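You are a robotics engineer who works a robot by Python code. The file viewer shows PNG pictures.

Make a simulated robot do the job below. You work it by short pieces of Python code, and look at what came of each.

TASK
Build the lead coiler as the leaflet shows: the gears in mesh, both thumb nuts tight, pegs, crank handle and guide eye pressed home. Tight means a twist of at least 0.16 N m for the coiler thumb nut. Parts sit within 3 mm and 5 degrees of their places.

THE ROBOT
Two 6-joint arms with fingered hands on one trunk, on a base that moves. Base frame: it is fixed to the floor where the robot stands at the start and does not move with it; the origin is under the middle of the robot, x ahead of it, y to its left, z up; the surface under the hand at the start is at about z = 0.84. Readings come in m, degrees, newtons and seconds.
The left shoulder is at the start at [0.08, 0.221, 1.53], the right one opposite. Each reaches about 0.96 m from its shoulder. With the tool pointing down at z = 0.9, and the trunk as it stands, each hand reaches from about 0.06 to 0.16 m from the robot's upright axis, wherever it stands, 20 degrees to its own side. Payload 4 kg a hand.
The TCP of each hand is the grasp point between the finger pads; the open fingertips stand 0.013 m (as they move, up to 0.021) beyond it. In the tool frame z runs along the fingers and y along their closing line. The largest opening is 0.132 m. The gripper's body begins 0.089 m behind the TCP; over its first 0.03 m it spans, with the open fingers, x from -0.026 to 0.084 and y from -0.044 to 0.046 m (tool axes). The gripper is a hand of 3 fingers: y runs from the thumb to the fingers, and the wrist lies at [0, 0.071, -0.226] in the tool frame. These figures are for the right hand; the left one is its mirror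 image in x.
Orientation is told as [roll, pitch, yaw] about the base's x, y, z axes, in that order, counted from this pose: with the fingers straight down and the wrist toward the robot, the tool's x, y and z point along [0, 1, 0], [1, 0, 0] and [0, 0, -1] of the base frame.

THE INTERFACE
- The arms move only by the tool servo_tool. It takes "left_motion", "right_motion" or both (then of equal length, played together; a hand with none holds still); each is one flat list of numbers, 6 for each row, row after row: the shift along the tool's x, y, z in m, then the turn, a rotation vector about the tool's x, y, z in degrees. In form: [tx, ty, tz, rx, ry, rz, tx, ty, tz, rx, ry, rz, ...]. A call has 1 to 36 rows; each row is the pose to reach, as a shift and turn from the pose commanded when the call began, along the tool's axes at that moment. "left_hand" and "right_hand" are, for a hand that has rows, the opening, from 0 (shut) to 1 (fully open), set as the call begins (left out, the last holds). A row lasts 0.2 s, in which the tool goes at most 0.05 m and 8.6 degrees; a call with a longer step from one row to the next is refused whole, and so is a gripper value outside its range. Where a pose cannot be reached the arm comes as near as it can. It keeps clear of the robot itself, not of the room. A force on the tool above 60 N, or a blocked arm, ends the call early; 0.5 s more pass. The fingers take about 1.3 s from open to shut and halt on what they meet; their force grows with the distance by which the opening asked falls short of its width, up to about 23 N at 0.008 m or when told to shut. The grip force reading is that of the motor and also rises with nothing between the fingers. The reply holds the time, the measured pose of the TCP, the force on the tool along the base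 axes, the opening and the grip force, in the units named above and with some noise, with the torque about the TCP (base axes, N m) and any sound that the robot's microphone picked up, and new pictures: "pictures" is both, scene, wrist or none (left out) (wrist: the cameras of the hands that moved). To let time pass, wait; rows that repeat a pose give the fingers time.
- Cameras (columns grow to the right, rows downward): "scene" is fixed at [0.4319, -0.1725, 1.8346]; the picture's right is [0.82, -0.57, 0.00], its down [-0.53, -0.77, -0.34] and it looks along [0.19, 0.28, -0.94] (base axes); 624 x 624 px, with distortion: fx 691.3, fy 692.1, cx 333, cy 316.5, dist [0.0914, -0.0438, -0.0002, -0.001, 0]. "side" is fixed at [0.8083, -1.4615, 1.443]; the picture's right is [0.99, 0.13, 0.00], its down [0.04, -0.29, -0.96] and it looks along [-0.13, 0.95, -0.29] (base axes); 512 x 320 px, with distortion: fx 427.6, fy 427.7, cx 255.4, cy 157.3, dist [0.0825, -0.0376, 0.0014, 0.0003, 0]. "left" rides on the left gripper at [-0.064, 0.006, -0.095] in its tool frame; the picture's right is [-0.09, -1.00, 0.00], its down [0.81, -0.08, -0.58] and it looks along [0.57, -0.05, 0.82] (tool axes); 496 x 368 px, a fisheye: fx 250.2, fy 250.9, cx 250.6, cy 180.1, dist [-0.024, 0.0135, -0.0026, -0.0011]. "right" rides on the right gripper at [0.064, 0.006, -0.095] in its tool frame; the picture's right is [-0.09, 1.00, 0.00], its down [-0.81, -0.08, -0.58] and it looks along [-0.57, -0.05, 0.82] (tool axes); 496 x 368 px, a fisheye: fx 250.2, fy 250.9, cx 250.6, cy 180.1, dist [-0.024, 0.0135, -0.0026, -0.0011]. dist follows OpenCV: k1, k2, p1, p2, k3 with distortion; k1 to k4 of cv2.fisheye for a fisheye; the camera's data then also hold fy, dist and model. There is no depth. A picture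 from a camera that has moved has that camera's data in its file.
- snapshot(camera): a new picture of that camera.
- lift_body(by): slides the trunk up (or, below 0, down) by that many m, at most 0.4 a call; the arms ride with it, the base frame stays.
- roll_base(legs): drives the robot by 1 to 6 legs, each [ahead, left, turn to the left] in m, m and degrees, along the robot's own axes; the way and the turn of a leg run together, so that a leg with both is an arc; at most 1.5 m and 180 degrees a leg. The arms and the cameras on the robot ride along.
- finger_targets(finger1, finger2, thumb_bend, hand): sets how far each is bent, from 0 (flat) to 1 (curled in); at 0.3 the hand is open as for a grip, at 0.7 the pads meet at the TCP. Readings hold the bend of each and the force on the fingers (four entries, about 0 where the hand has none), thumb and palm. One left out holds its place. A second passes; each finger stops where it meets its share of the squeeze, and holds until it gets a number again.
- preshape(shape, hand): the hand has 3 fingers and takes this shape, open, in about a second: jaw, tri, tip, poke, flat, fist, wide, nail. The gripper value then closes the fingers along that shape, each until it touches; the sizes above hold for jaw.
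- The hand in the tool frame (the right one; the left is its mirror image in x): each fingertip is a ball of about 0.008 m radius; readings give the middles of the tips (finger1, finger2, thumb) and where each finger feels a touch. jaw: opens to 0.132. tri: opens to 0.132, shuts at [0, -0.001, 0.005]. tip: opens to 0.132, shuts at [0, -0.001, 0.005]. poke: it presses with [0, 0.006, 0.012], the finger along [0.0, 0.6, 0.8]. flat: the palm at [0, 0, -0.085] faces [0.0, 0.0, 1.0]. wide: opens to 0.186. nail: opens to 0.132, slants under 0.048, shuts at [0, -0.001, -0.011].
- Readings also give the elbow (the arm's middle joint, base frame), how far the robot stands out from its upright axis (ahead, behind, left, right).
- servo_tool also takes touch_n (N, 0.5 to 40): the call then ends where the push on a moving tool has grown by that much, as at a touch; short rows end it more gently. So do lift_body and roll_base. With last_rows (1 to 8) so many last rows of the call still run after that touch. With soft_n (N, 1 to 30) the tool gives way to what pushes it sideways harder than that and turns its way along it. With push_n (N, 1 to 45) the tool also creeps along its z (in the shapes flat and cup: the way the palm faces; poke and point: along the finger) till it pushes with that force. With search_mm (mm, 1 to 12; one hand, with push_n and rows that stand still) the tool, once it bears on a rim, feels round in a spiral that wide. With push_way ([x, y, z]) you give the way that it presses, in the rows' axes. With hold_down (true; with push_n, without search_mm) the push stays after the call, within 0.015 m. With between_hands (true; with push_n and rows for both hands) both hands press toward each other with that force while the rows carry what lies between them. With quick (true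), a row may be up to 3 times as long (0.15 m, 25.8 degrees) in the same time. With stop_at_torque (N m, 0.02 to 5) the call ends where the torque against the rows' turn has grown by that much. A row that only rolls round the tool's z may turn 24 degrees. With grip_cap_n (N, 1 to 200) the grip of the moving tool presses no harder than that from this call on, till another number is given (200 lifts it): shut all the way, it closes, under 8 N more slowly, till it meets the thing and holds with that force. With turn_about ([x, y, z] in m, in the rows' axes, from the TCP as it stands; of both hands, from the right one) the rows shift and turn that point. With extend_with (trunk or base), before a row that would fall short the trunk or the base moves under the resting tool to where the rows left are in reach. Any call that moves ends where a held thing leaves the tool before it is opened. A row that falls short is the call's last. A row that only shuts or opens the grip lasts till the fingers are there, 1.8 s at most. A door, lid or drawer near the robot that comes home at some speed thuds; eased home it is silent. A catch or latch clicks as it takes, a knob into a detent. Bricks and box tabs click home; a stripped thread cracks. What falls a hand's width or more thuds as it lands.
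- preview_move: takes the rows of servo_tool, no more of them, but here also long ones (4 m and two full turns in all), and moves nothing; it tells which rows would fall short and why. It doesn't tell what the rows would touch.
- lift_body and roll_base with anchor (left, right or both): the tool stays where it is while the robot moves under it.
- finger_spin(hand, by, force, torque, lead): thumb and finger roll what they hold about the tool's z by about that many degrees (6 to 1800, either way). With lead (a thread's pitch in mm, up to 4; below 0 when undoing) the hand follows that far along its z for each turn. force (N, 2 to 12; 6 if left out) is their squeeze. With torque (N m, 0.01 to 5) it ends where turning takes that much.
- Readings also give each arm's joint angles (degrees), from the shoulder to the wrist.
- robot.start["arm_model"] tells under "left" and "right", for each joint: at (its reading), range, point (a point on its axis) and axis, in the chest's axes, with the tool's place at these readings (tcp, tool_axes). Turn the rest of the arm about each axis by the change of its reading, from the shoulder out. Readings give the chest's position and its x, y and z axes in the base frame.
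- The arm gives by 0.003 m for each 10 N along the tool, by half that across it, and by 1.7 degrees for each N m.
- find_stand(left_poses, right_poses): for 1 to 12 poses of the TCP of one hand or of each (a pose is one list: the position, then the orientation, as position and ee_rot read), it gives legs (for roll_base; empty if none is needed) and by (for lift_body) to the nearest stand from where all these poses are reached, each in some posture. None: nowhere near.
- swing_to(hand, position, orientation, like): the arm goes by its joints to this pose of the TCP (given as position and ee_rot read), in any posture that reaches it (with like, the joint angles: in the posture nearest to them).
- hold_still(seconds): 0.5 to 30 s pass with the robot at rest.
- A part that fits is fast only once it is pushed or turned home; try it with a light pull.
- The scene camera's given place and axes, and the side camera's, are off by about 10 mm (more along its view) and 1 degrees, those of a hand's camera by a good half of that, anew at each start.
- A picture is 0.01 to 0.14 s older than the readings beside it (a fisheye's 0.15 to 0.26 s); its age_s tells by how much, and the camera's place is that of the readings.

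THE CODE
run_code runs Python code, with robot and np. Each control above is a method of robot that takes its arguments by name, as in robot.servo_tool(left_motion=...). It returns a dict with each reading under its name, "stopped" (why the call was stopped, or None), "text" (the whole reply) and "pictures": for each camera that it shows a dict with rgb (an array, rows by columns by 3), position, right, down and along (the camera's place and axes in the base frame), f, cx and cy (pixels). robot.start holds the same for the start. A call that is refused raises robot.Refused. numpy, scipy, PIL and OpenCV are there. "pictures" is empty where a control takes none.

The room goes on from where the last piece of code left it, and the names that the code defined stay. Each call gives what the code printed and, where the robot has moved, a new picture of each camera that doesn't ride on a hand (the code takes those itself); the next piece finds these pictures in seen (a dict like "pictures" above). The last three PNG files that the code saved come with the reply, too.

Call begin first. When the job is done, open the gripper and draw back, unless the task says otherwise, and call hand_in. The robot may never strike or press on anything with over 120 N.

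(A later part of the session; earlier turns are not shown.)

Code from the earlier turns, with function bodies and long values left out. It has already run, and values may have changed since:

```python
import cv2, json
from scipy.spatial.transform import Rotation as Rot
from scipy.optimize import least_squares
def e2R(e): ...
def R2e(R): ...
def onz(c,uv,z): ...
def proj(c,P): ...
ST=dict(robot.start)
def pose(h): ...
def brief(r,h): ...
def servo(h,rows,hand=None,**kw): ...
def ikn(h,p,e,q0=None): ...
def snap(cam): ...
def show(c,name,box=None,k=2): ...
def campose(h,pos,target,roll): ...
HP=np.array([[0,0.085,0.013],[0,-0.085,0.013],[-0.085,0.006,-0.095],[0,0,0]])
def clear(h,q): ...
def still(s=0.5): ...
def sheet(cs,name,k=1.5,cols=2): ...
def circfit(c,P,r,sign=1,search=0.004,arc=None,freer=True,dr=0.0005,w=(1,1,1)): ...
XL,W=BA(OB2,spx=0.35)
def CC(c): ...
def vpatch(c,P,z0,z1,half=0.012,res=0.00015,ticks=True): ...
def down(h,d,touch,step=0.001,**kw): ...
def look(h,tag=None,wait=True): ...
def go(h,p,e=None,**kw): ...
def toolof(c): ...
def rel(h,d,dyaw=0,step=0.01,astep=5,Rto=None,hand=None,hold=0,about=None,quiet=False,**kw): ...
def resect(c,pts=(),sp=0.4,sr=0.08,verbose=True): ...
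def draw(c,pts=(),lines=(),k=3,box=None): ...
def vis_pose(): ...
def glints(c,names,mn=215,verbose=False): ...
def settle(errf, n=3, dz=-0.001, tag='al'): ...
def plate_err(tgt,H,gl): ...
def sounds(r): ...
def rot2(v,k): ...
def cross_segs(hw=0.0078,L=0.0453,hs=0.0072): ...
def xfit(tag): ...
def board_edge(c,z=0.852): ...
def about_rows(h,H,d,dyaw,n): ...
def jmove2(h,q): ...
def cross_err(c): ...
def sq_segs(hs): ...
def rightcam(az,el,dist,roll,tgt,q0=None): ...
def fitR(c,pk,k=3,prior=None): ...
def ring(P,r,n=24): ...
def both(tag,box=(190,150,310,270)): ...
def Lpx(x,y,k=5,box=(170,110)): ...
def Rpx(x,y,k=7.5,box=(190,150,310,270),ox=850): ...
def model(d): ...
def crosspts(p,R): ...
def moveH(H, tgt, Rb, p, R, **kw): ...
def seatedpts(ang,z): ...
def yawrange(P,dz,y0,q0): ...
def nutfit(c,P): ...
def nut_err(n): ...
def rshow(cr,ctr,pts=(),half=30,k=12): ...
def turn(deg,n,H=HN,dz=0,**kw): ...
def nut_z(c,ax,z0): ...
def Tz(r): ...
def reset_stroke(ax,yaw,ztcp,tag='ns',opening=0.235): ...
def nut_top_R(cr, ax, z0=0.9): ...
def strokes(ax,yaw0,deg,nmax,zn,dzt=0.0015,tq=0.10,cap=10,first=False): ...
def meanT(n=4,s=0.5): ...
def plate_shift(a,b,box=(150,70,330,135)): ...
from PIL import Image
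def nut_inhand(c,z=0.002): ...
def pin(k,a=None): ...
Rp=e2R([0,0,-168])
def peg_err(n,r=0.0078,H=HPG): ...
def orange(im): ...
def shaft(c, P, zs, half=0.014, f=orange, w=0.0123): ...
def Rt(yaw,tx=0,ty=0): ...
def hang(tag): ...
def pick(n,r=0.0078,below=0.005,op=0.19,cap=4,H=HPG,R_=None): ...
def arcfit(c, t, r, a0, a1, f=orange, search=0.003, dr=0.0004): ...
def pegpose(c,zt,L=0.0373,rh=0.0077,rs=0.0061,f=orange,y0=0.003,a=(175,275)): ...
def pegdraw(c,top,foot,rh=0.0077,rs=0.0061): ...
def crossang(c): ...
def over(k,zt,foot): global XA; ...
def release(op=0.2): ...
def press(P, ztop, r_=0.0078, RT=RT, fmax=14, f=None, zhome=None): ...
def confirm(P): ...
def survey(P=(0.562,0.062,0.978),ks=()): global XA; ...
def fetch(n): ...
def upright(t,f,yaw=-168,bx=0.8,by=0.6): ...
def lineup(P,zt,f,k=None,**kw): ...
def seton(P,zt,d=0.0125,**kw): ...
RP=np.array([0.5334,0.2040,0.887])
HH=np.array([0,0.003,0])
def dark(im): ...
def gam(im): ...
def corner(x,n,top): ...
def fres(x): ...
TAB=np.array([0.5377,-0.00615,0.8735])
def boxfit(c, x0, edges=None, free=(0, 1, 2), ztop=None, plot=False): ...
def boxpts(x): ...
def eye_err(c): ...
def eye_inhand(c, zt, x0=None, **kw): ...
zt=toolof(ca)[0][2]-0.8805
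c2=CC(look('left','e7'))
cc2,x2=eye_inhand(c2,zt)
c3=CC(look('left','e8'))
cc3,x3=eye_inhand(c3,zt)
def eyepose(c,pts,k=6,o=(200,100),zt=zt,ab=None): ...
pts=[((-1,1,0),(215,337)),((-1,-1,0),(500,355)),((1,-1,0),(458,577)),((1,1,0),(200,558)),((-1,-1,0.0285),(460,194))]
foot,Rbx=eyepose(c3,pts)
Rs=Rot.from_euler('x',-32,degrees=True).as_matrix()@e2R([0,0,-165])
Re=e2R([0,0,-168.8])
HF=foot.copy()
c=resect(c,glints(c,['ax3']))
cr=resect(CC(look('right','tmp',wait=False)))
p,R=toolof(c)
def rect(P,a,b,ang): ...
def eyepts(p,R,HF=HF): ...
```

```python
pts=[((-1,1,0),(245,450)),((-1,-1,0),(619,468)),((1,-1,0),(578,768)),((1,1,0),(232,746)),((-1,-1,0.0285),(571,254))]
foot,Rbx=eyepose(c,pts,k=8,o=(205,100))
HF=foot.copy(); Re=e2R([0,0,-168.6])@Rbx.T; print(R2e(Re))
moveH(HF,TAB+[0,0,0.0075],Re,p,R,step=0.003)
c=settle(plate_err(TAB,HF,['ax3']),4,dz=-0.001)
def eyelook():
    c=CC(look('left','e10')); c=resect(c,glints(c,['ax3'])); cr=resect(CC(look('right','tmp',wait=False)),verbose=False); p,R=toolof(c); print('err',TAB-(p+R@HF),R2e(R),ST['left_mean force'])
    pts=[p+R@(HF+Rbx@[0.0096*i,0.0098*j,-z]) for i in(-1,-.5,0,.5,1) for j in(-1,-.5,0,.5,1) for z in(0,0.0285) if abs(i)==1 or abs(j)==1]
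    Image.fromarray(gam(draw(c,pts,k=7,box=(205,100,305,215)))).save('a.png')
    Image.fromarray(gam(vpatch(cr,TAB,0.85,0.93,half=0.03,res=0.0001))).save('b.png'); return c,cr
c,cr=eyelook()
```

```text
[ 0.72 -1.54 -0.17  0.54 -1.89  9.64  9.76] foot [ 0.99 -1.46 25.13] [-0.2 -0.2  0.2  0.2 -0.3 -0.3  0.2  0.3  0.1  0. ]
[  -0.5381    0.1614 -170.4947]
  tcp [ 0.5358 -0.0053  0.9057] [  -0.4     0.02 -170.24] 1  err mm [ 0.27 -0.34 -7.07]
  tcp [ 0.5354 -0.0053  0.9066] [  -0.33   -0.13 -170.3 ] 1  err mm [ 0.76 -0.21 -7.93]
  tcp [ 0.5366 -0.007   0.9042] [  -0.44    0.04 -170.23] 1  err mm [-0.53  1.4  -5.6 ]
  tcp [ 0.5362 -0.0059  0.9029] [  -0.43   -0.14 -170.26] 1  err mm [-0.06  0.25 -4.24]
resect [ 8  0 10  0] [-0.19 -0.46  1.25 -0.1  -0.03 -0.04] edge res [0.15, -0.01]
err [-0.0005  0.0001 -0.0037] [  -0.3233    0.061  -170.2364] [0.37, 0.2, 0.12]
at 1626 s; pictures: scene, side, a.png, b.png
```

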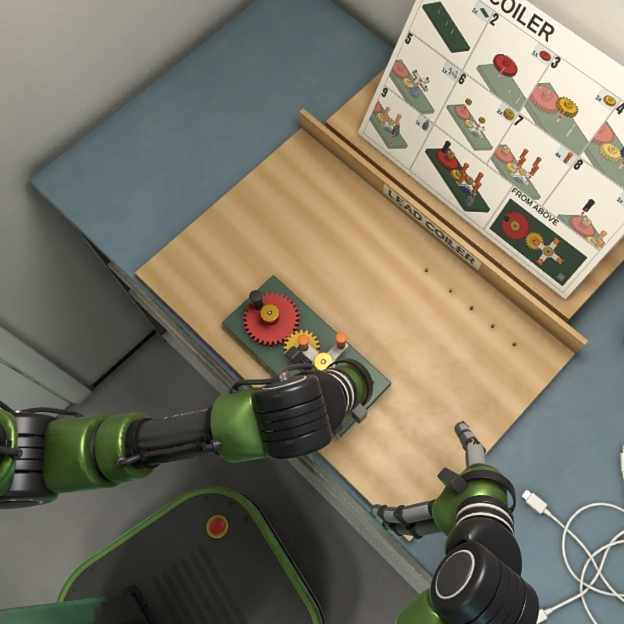

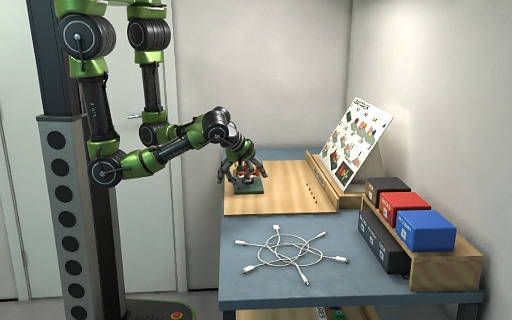

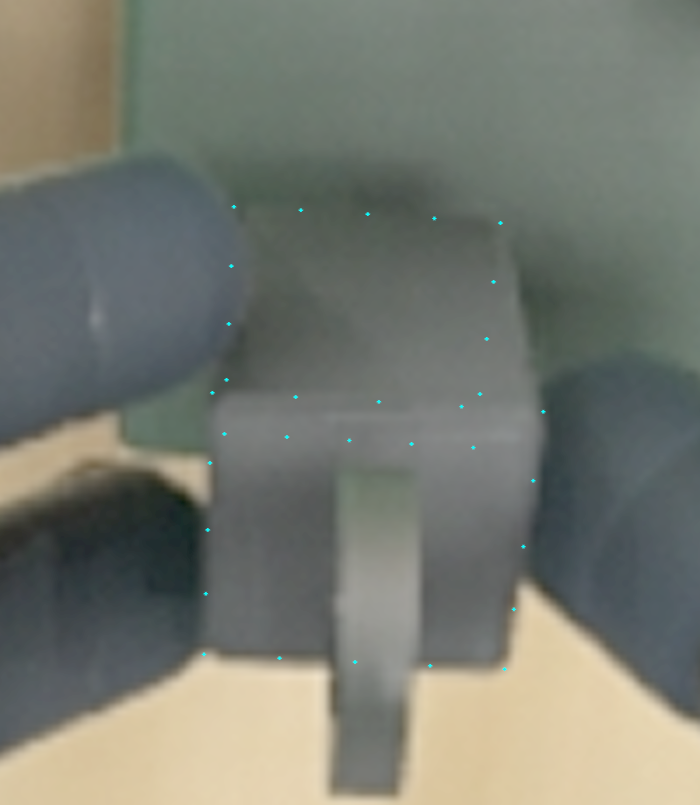

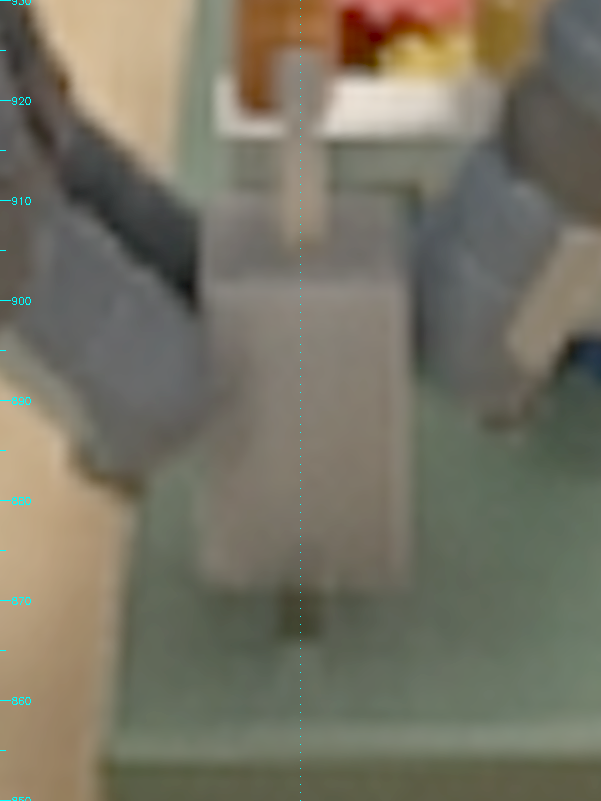

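```python
rel('left',[-0.0006,0,-0.001],hold=1)
r=down('left',0.0085,2.5,step=0.0005); sounds(r)
c,cr=eyelook()
```

```text
left t=1626.6 p [ 0.536  -0.006   0.9018] e [-0.4, 0.0, -170.2] F [0.8, 0.6, -0.1] T [0.03, 0.02, 0.01] w 0.017 g 4.2 stop: None
left t=1630.3 p [ 0.5372 -0.0049  0.8927] e [-0.4, 0.0, -170.2] F [-0.8, -0.3, 1.9] T [0.0, 0.03, 0.02] w 0.0173 g 4.1 stop: None
resect [ 3  0 11  0] [-0.48 -0.31  0.02 -0.06  0.06 -0.04] edge res [0.31, 0.1]
err [-0.0003 -0.0004  0.0057] [  -0.3172   -0.1162 -170.2914] [-0.4, -0.47, 1.7]
at 1631 s; pictures: scene, side, a.png, b.png
```

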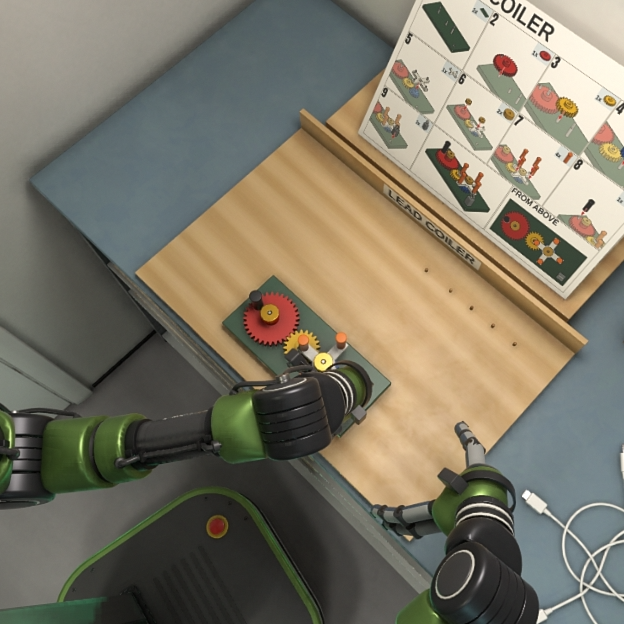

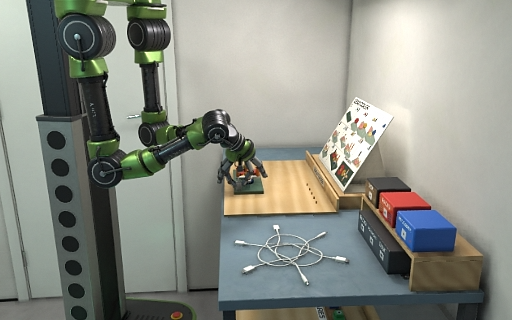

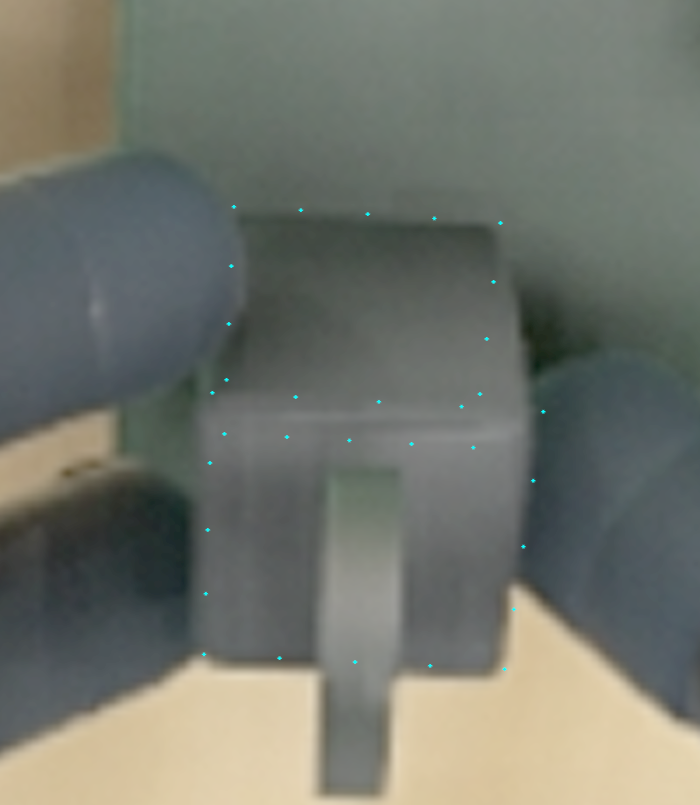

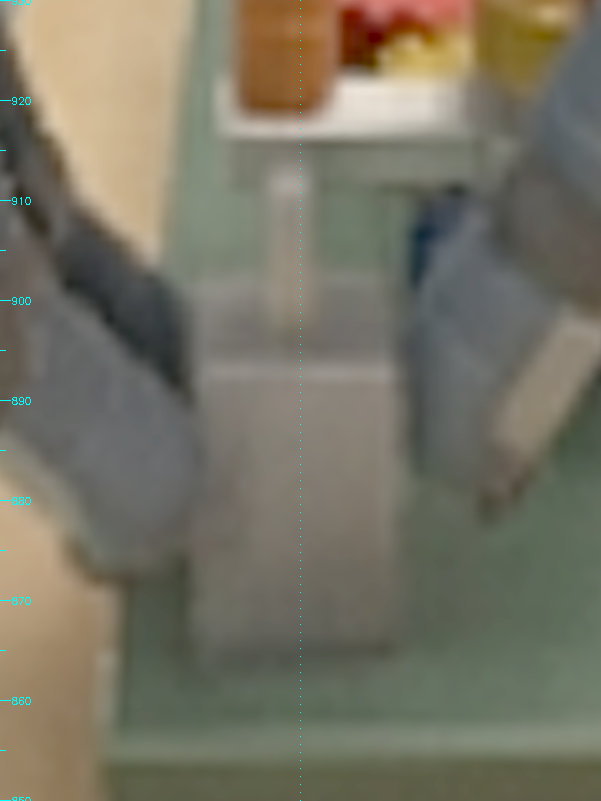

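```python
r=servo('left',[0.]*24,hand=0.0,grip_cap_n=22); brief(r,'left'); sounds(r)
ims=[]; snapd=False
for i in range(4):
    r=down('left',0.002,6.0,step=0.0005); sounds(r); snapd|='snap' in r['text']
    c,cr=eyelook(); ims.append(gam(vpatch(cr,TAB,0.85,0.925,half=0.018,res=0.00011)))
    if ST['left_mean force'][2]>(9 if snapd else 13): break
Image.fromarray(np.hstack(ims)).save('b.png'); print(snapd)
```

```text
left t=1631.8 p [ 0.5356 -0.0055  0.8921] e [-0.4, 0.0, -170.2] F [0.2, 0.0, 0.5] T [-0.02, 0.02, -0.03] w 0.0174 g 15.6 stop: None
left t=1633.1 p [ 0.5354 -0.0055  0.8916] e [-0.4, 0.0, -170.2] F [0.9, 1.8, 3.1] T [-0.02, 0.03, 0.0] w 0.0174 g 21.9 stop: None
SOUND ['heard: snap']
resect [ 3  0 11  0] [-0.24  0.01 -0.22  0.03 -0.03  0.03] edge res [-0.22, -0.11]
err [ 0.0001 -0.0001  0.0068] [  -0.4205    0.0472 -170.3023] [1.0, 1.56, 2.99]
left t=1634.9 p [ 0.536  -0.0057  0.891 ] e [-0.4, 0.1, -170.3] F [1.4, 1.5, 7.5] T [-0.02, 0.04, -0.03] w 0.0184 g 22.3 stop: None
resect [ 3  0 11  0] [-0.33  0.01 -0.2   0.02 -0.03  0.03] edge res [-0.12, -0.12]
err [-0.     -0.0001  0.0072] [  -0.3956    0.1433 -170.3114] [0.65, 2.26, 7.87]
left t=1636.3 p [ 0.5361 -0.0048  0.8906] e [-0.5, 0.3, -170.4] F [0.0, 2.9, 10.4] T [0.0, 0.04, -0.07] w 0.019 g 22.3 stop: None
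resect [ 3  0 11  0] [ 0.04  0.17  0.19  0.03 -0.12  0.04] edge res [-0.08, -0.16]
err [-0.0003 -0.0002  0.0079] [  -0.3109    0.2569 -170.4193] [-0.08, 2.75, 10.45]
True
at 1637 s; pictures: scene, side, a.png, b.png
```

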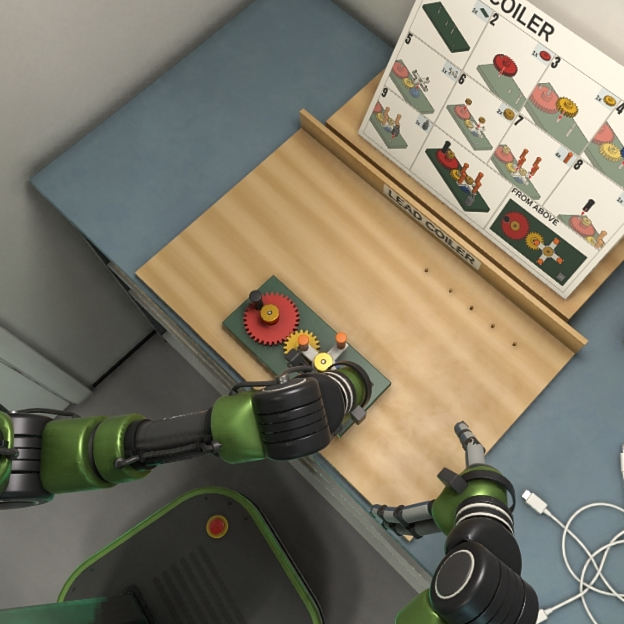

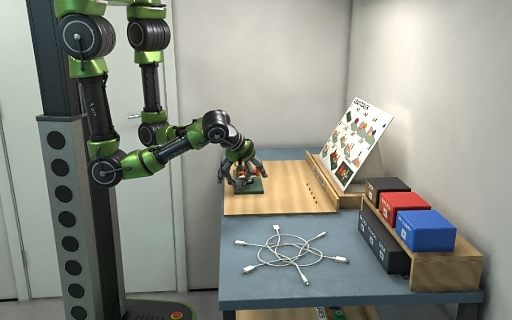

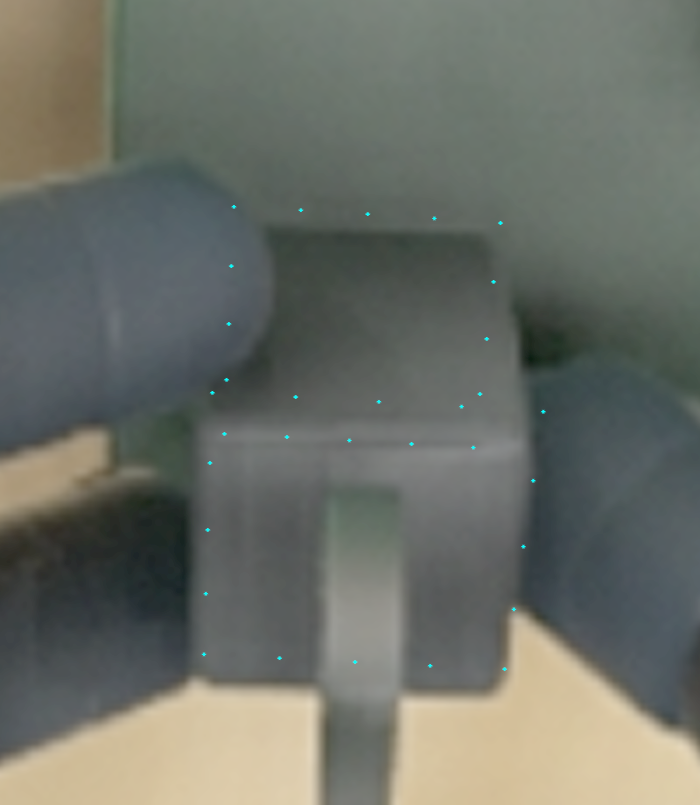

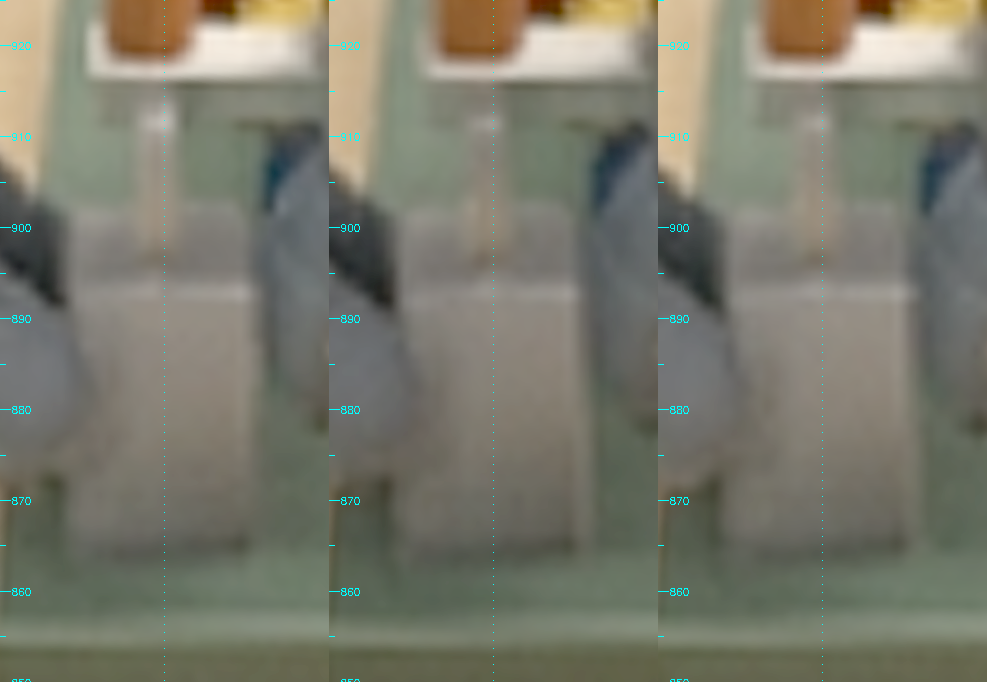

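```python
rel('left',[0,0,0.003],step=0.001,quiet=True)
r=servo('left',[0.]*18,hand=0.22); sounds(r)
T0,F0=meanT(2); print('free',F0)
r=servo('left',[0.]*30,hand=0.0,grip_cap_n=8); sounds(r)
def pulltest(P,z0,z1,lim=1.3,n=6):
    cr0=CC(look('right','tmp'))
    for i in range(n):
        r=rel('left',[0,0,0.0007],quiet=True); sounds(r); r=still(1.0); F=np.array(r['left_mean force']); print('  pull',F,r['left_position'][2])
        if F[2]<-lim: break
    cr1=CC(look('right','tmp',wait=False))
    im=np.hstack([gam(vpatch(x,P,z0,z1,half=0.018,res=0.00011)) for x in(cr0,cr1)])
    r=down('left',0.004,4.0,step=0.0005); sounds(r); return im
im=pulltest(TAB,0.85,0.925)
Image.fromarray(im).save('b.png')
r=servo('left',[0.]*18,hand=0.26); sounds(r)
rel('left',[0,0,0.075],step=0.006)
```

```text
free [ 0.4 -0.1  0.3]
  pull [1.95 1.59 3.18] 0.8924
  pull [2.13 1.54 2.16] 0.8925
  pull [2.4  1.46 0.5 ] 0.8928
  pull [2.85 1.4  0.18] 0.8928
  pull [ 1.29  0.9  -1.63] 0.8914
left t=1652.7 p [ 0.5362 -0.0054  0.891 ] e [-0.4, 0.0, -170.4] F [1.0, 1.2, 0.2] T [-0.01, -0.03, -0.01] w 0.0151 g 7.7 stop: stopped in row 8 (left hand): the force on the tool changed by as much as was asked; the commanded pose now lies on the row's line, as far along as the tool got
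left t=1657.5 p [ 0.5343 -0.0053  0.9653] e [-0.4, 0.0, -170.4] F [-0.8, 0.2, 0.2] T [-0.01, -0.02, -0.01] w 0.035 g 0.1 stop: None
at 1658 s; pictures: scene, side, b.png
```

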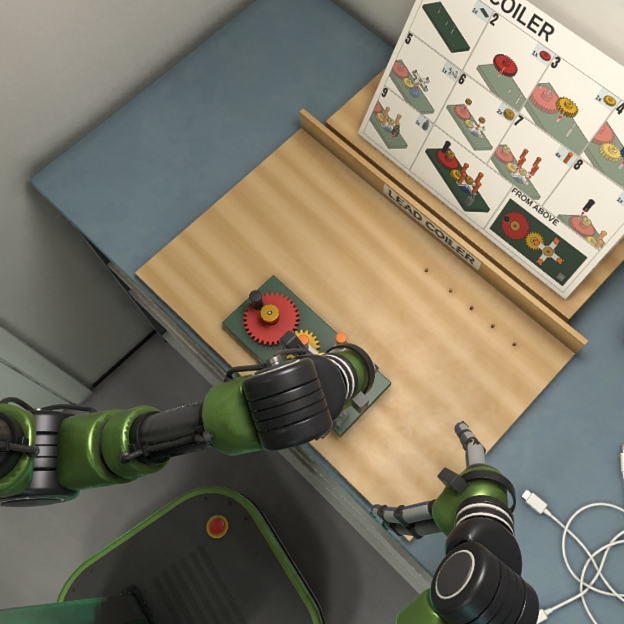

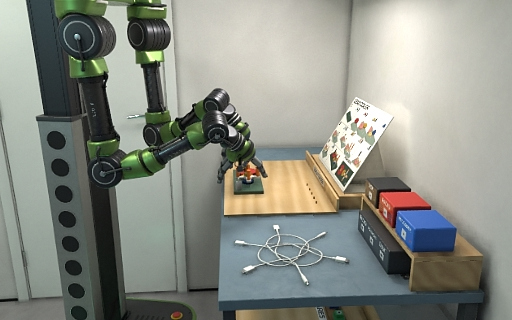

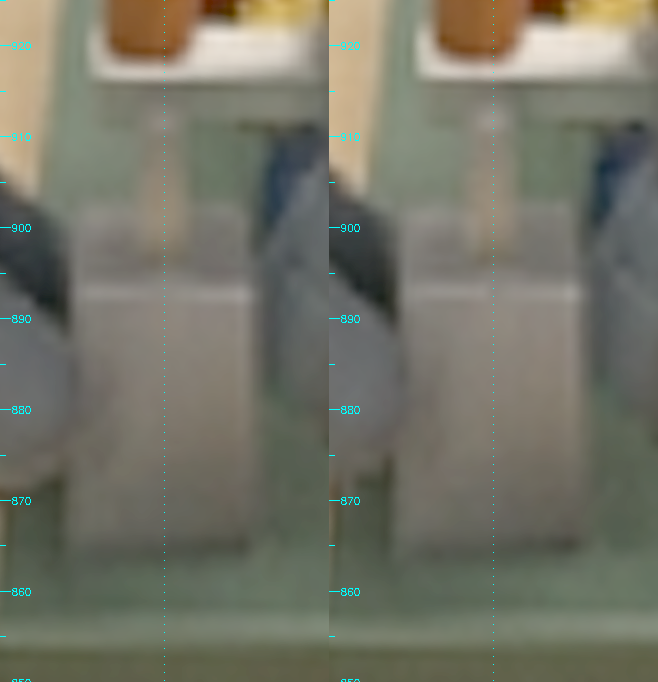

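```python
go('left',[0.55,0.02,0.99],Rp,hand=0.5,step=0.012,quiet=True)
c=CC(look('left','fin1')); c=resect(c,glints(c,['ax3'])); show(c,'a.png'); print('cross',crossang(c))
go('left',[0.62,0.13,1.05],[0,0,-165],hand=0.23,quiet=True)
q,e=ikn('left',[0.60,0.15,1.05],[0,0,140],[5,10,0,125,25,-100,140]); print(q,e,clear('left',q))
jmove2('left',q)
Rh=e2R([0,0,162]); W['hseat']=np.r_[RP[:2],0.9165]
go('left',np.r_[RP[:2]-(Rh@HH)[:2],0.975],Rh,quiet=True)
go('left',np.r_[RP[:2]-(Rh@HH)[:2],0.94],Rh,step=0.01,quiet=True)
c=CC(look('left','h20')); c=resect(c); Q=circfit(c,W['hseat'],0.0094,sign=0,arc=110,search=0.003,freer=False); print(Q, np.degrees(np.arctan2(*(Q[0]-W['ax1'])[1::-1])))
Image.fromarray(draw(c,ring(Q[0],0.0094),k=2)).save('b.png')
```

```text
resect [20  0 27  0] [-0.44 -0.09  0.06 -0.08  0.08 -0.  ] edge res [0.06, 0.06]
cross 13.231791593914473
[   8.5289   11.3716    0.      125.6875   29.9795 -105.7959  148.0552] 1.9578543373472007e-10 (np.float64(0.20892908856896752), np.float64(1.036115833903769))
left t=1667.7 p [0.7494 0.1097 1.1497] e [-1.5, -75.6, -10.5] F [0.2, 0.2, 0.7] T [0.01, -0.01, 0.01] w 0.03 g 0.1 stop: None
[2.1, 11.2, 0.0, 126.0, 8.7, -102.2, -9.5]
left t=1674.1 p [0.6041 0.1494 1.0475] e [0.0, -0.2, 140.2] F [0.2, 0.3, 0.0] T [-0.01, 0.01, 0.02] w 0.03 g 0.1 stop: None
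[8.4, 11.4, 0.0, 125.7, 29.7, -105.8, 148.3]
resect [ 7  0  0 27] [ 0.1   0.09 -0.18  0.03 -0.01 -0.  ] edge res [-0.02, -0.02]
(array([0.5339, 0.2033, 0.9165]), 9.4, np.float64(7.896101132183609)) 98.79120878969013
at 1678 s; pictures: scene, side, a.png, b.png
```

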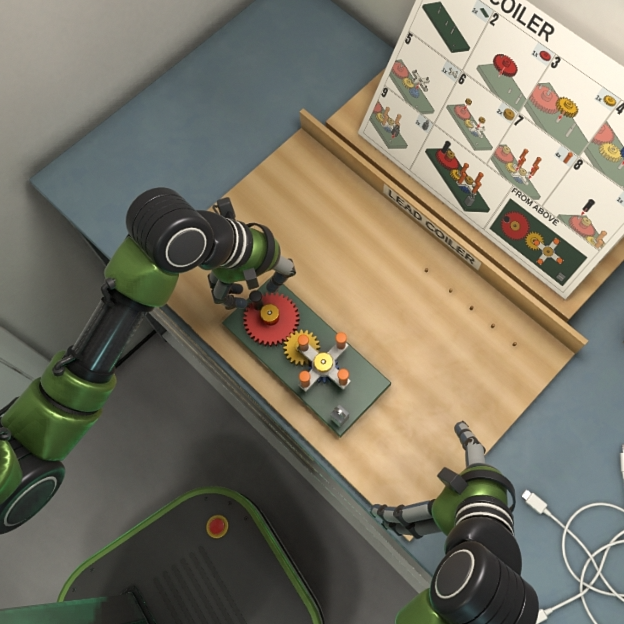

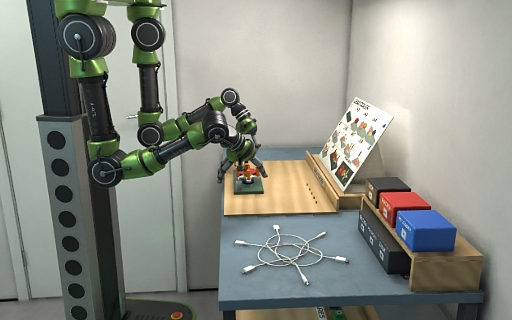

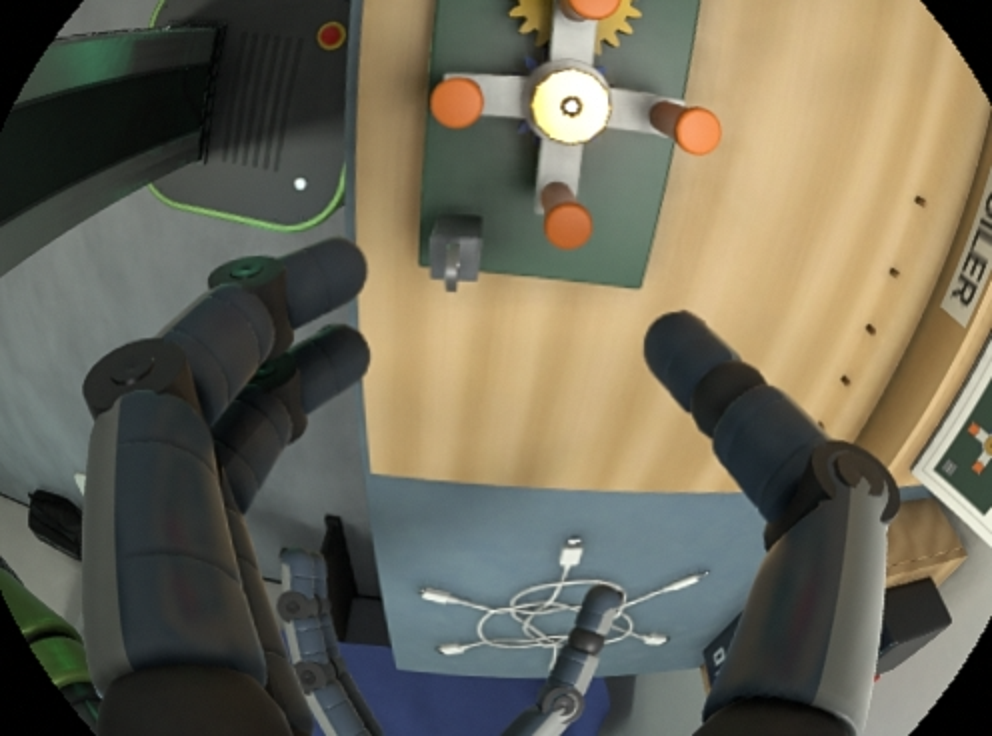

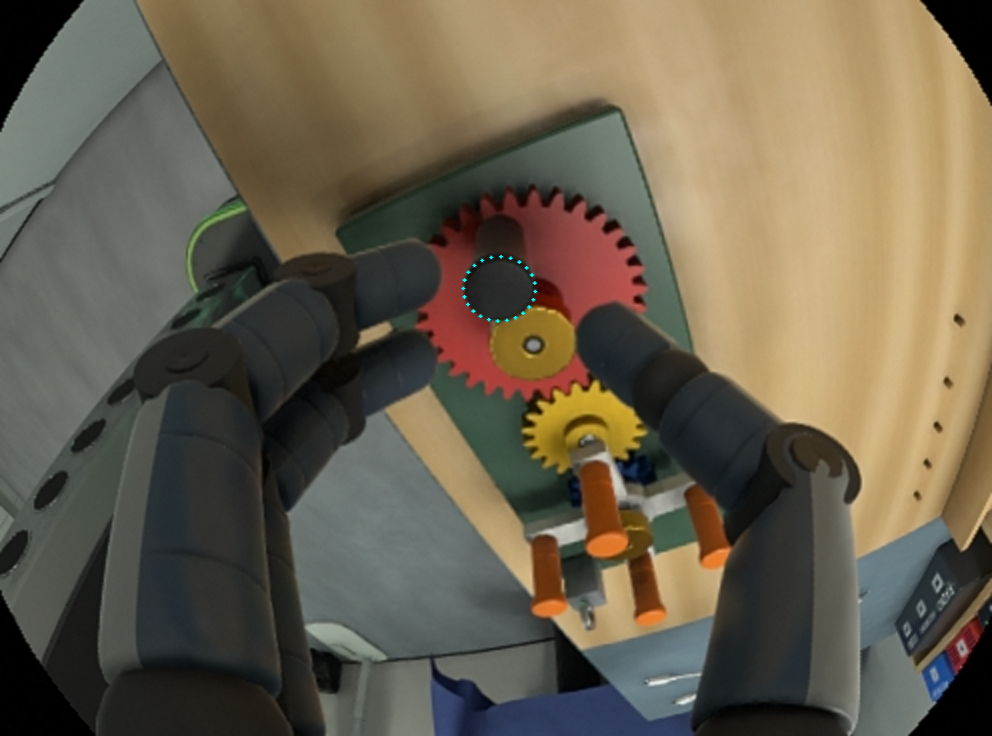

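```python
HP_=np.array([0.5337,0.2036,0.9165])
p,R=toolof(c); moveH(HH,np.r_[HP_[:2],0.9135],Rh,p,R,step=0.003)
c=settle(plate_err(HP_,HH,[]),2,dz=-0.0013)
T0,F0=meanT(2); print('free',F0)
r=servo('left',[0.]*36,hand=0.0,grip_cap_n=5); brief(r,'left'); sounds(r)
im=pulltest(RP,0.87,0.935,lim=1.3,n=7)
Image.fromarray(im).save('b.png')
c=resect(CC(look('left','h21'))); show(c,'a.png'); print(ST['left_mean force'],ST['left_finger forces'])
```

```text
tcp [0.5368 0.2021 0.9135] [  0.07  -0.01 162.24] 0  err mm [-0.24  0.6   3.05]
  tcp [0.5364 0.2029 0.9121] [  0.09   0.01 162.21] 0  err mm [ 0.17 -0.24  4.43]
free [0.65 0.25 0.5 ]
left t=1685.1 p [0.5375 0.2037 0.9109] e [0.1, -0.1, 162.2] F [0.1, -0.4, -0.1] T [0.0, 0.01, -0.04] w 0.0075 g 5.0 stop: None
  pull [ 0.1  -0.05  0.  ] 0.9111
  pull [-0.81  0.33 -0.18] 0.9112
  pull [ 0.37  0.   -2.21] 0.9126
left t=1691.7 p [0.5359 0.2034 0.9103] e [0.1, 0.0, 162.2] F [0.2, -0.3, 2.5] T [0.0, 0.03, 0.02] w 0.0079 g 4.8 stop: None
resect [ 3  0  0 30] [ 0.1   0.11 -0.28  0.08 -0.    0.03] edge res [-0.15, 0.0]
[0.45, 0.85, 2.54] [2.6, 2.9, 0.0, 0.0, 5.4, 0.0]
at 1692 s; pictures: scene, side, b.png, a.png
```

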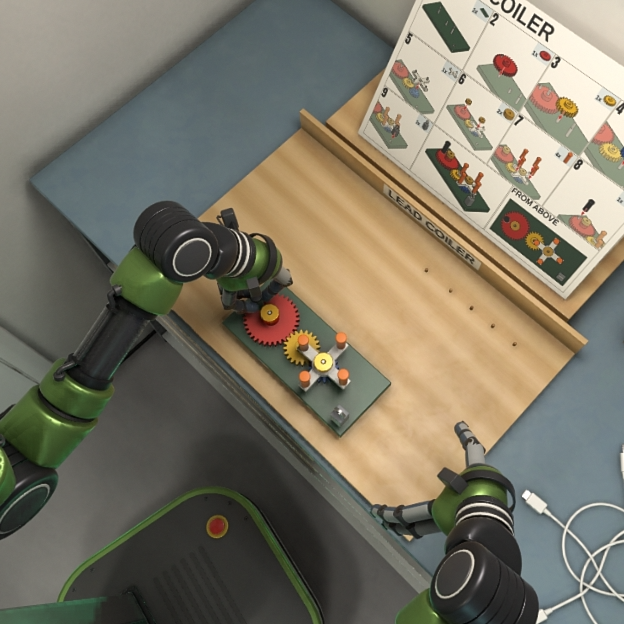

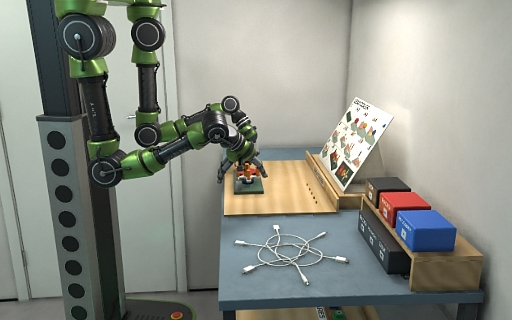

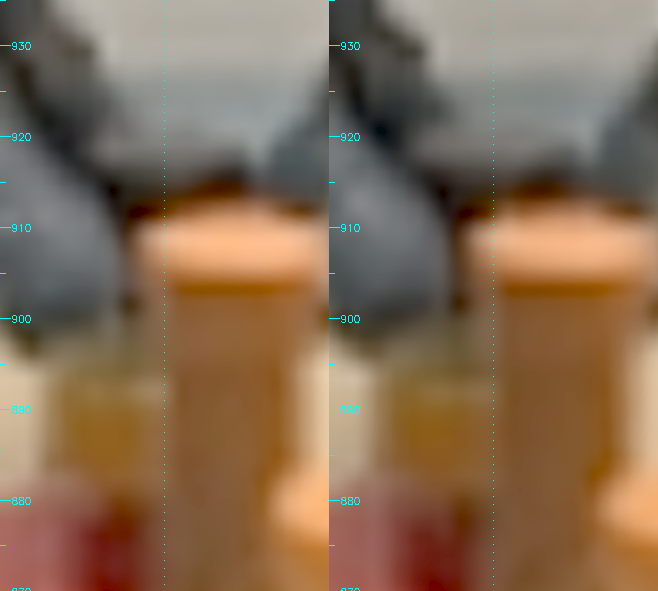

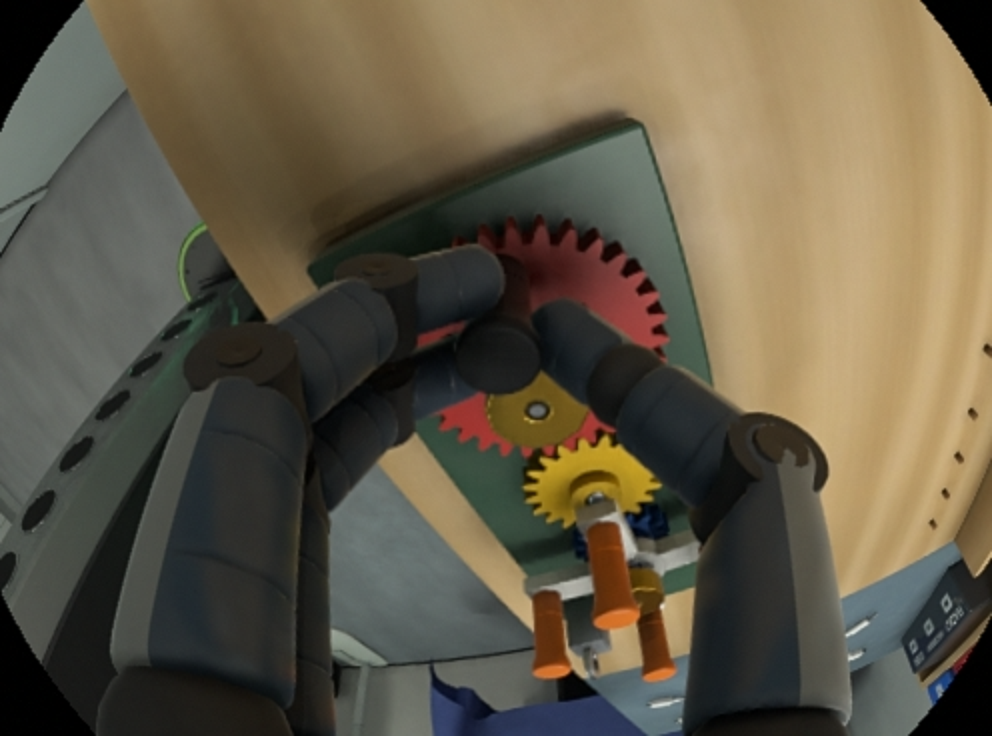

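```python
rel('left',[0,0,0.0014],hold=1,quiet=True)
def crank(deg):
    c=resect(CC(look('left','ck')),verbose=False); p,R=toolof(c); Hax=R.T@(np.r_[W['ax1'][:2],p[2]]-p)
    r=servo('left',about_rows('left',Hax,[0,0,0],deg,max(3,int(abs(deg)))),touch_n=4.0); brief(r,'left'); sounds(r)
    c=resect(CC(look('left','ck')),verbose=False); p,R=toolof(c); h=p+R@HH-W['ax1']; a=np.degrees(np.arctan2(h[1],h[0])); print('crank at',a,ST['left_mean force']); return a
def sc_crop():
    s=snap('scene'); return cv2.resize(s['rgb'][280:440,220:400],None,fx=3,fy=3,interpolation=cv2.INTER_CUBIC)
i0=sc_crop(); a=crank(-12); i1=sc_crop(); a=crank(101.0-a); i2=sc_crop()
Image.fromarray(np.hstack([i0,i1,i2])).save('a.png')
```

```text
left t=1696.0 p [0.5413 0.2023 0.9102] e [-0.2, -0.4, 150.3] F [-0.9, 0.4, 0.1] T [0.02, 0.02, -0.01] w 0.0079 g 5.1 stop: None
crank at 87.56787948969709 [-0.87, 0.26, -0.39]
left t=1700.0 p [0.5355 0.2032 0.9105] e [0.0, -0.4, 163.2] F [0.7, 0.3, 0.1] T [-0.01, 0.02, -0.01] w 0.0079 g 4.6 stop: None
crank at 101.35411111480255 [0.14, 0.04, 0.43]
at 1701 s; pictures: scene, side, a.png
```

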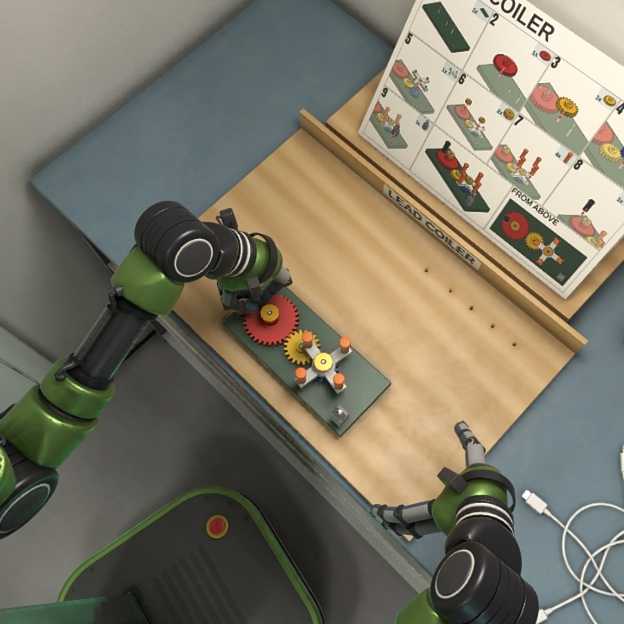

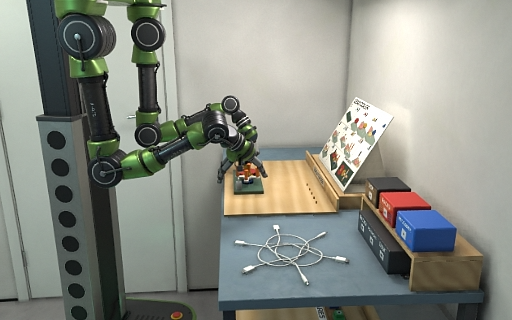

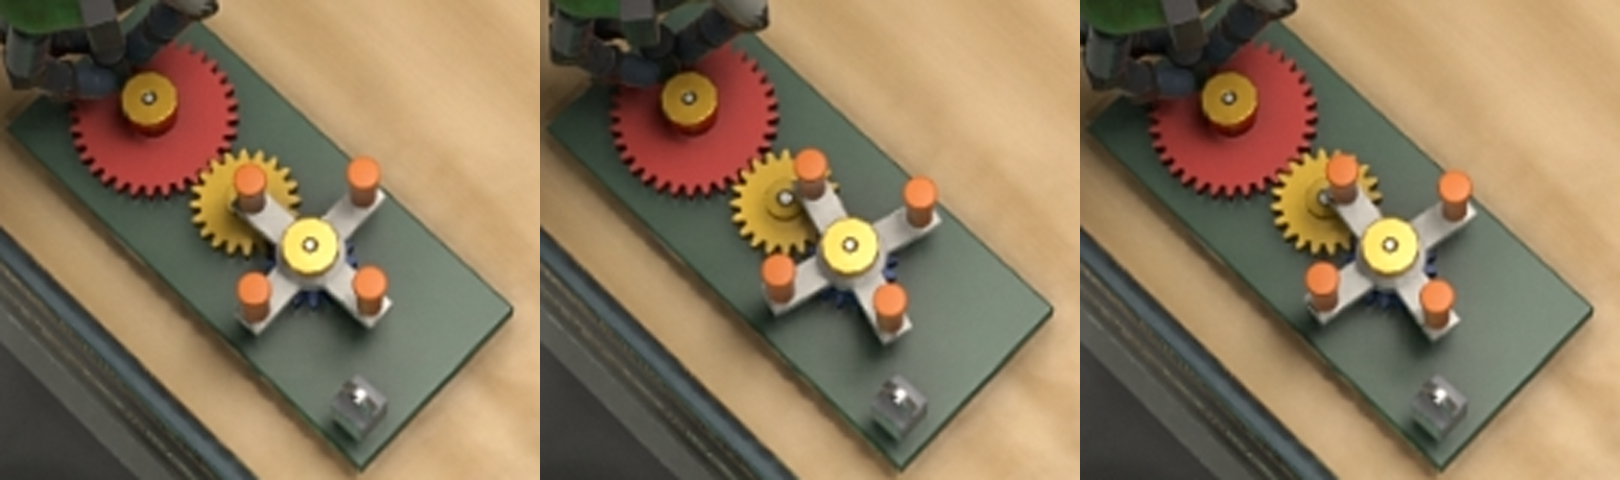

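```python
from scipy.ndimage import label,center_of_mass
def heads(im):
    f=im.astype(float); m=(f[...,0]>205)&(f[...,1]>100)&(f[...,1]<165)&(f[...,2]<110)&(f[...,0]-f[...,1]>65); L,n=label(m); sz=np.bincount(L.ravel())[1:]
    P=np.array(center_of_mass(m,L,np.argsort(-sz)[:4]+1))[:,::-1]/3+[220,280]
    s=seen['scene']; Q=np.array([onz(s,u,0.93) for u in P]).reshape(4,-1)[:,:2]; d=Q-Q.mean(0)
    return np.degrees(np.angle(np.mean(np.exp(4j*np.arctan2(d[:,1],d[:,0]))))/4)
a0=heads(i0); print(a0,heads(i1),heads(i2))
def cross_now(): return heads(sc_crop())-a0+13.3
for i in range(5):
    x=cross_now(); print('cross',x)
    if x>10.3: break
    a=crank(max(1.5,(11.4-x)/2.6))
a=crank(101.4-a); print('cross',cross_now())
Image.fromarray(np.hstack([i0,sc_crop()])).save('a.png')
```

```text
13.249459284076174 -4.901924539189353 1.4255647769543542
cross 1.468780873264679
left t=1702.2 p [0.5337 0.2035 0.9111] e [0.1, -0.2, 167.2] F [-0.1, 0.3, 0.1] T [-0.01, 0.03, 0.01] w 0.0079 g 4.5 stop: None
crank at 104.59983219454284 [-0.05, -0.36, 0.02]
cross 6.367062305056854
left t=1704.2 p [0.5324 0.2032 0.9106] e [0.2, -0.3, 169.2] F [-0.5, -0.1, -0.5] T [0.0, -0.02, 0.01] w 0.0079 g 5.3 stop: None
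crank at 106.91932048863373 [-0.11, -0.53, -0.07]
cross 9.697918288809664
left t=1706.2 p [0.5319 0.2031 0.9109] e [0.2, -0.5, 170.4] F [0.7, -0.4, 0.0] T [0.0, 0.02, 0.01] w 0.0079 g 5.2 stop: None
crank at 108.01817517403461 [0.18, -0.13, -0.01]
cross 11.87628748596668
left t=1709.0 p [0.5342 0.2024 0.9115] e [-0.1, -0.4, 164.2] F [0.4, 0.7, 0.5] T [-0.01, -0.02, -0.02] w 0.0079 g 4.3 stop: None
crank at 101.9605469019459 [0.05, 1.14, -0.24]
cross 11.935889466432146
at 1710 s; pictures: scene, side, a.png
```

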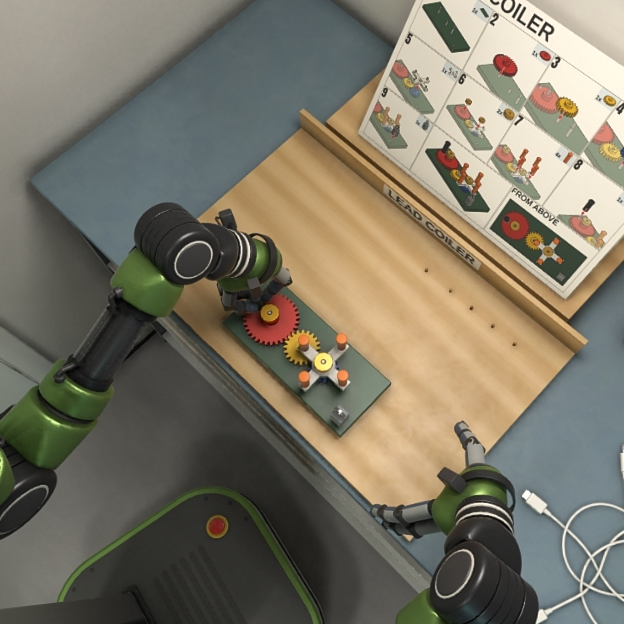

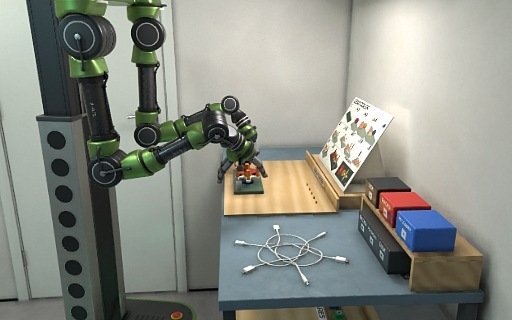

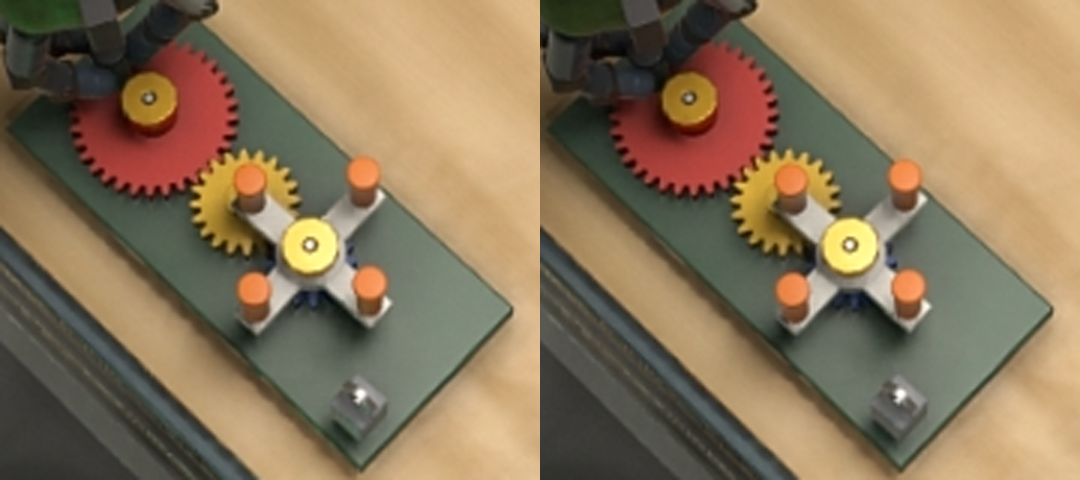

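```python
r=down('left',0.002,2.5,step=0.0005)
r=servo('left',[0.]*18,hand=0.23); sounds(r)
rel('left',[0,0,0.06],step=0.005,quiet=True)
go('left',[0.545,0.14,0.99],[0,0,160],hand=0.9,step=0.012,quiet=True)
ct=CC(look('left','fin2')); ct=resect(ct,glints(ct,['ax1','ax3']))
Q=circfit(ct,W['hseat']+[-0.001,0,0],0.0094,sign=0,arc=110,search=0.003,freer=False)[0]; print('handle',Q,np.degrees(np.arctan2(*(Q-W['ax1'])[1::-1])),np.linalg.norm((Q-W['ax1'])[:2]),'cross',crossang(ct))
show(ct,'a.png',box=(120,0,400,300),k=3.5)
az,el=75,17
d=np.array([np.cos(np.radians(az))*np.cos(np.radians(el)),np.sin(np.radians(az))*np.cos(np.radians(el)),np.sin(np.radians(el))])
tgt=np.array([0.54,0.19,0.89]); p,R=campose('left',tgt+d*0.22,tgt,180); print(p,R2e(R),(p+HP@R.T)[:,2].min())
go('left',p+[0,0.01,0.065],R,step=0.015,astep=4,quiet=True); go('left',p,R,step=0.01)
cl=CC(look('left','fin3')); cr=resect(CC(look('right','fin4',wait=False)),verbose=False)
Image.fromarray(gam(vpatch(cl,W['ax1'],0.855,0.96,half=0.075,res=0.00014))).save('b.png')
Image.fromarray(gam(vpatch(cr,[0.553,0.02],0.85,0.96,half=0.07,res=0.00014))).save('c.png')
```

```text
left t=1711.2 p [0.5342 0.2023 0.9103] e [-0.1, -0.3, 163.9] F [0.3, 0.3, -0.2] T [0.01, 0.03, 0.01] w 0.0078 g 5.3 stop: stopped in row 4 (left hand): the force on the tool changed by as much as was asked; the commanded pose now lies on the row's line, as far along as the tool got
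resect [15  0  0 36] [ 0.31  0.04 -0.08 -0.   -0.05 -0.03] edge res [0.0, -0.03]
handle [0.5328 0.2027 0.9165] 101.25783030459382 0.027490860054730656 cross 11.956031771389993
[0.5669 0.289  0.919 ] [ 37.7805   3.2664 160.8086] 0.9039262397030843
left t=1722.8 p [0.5665 0.2878 0.9169] e [37.9, 3.2, 160.5] F [-0.1, -0.8, 0.1] T [-0.02, 0.0, -0.02] w 0.1176 g 0.0 stop: None
at 1723 s; pictures: scene, side, a.png, b.png, c.png
```

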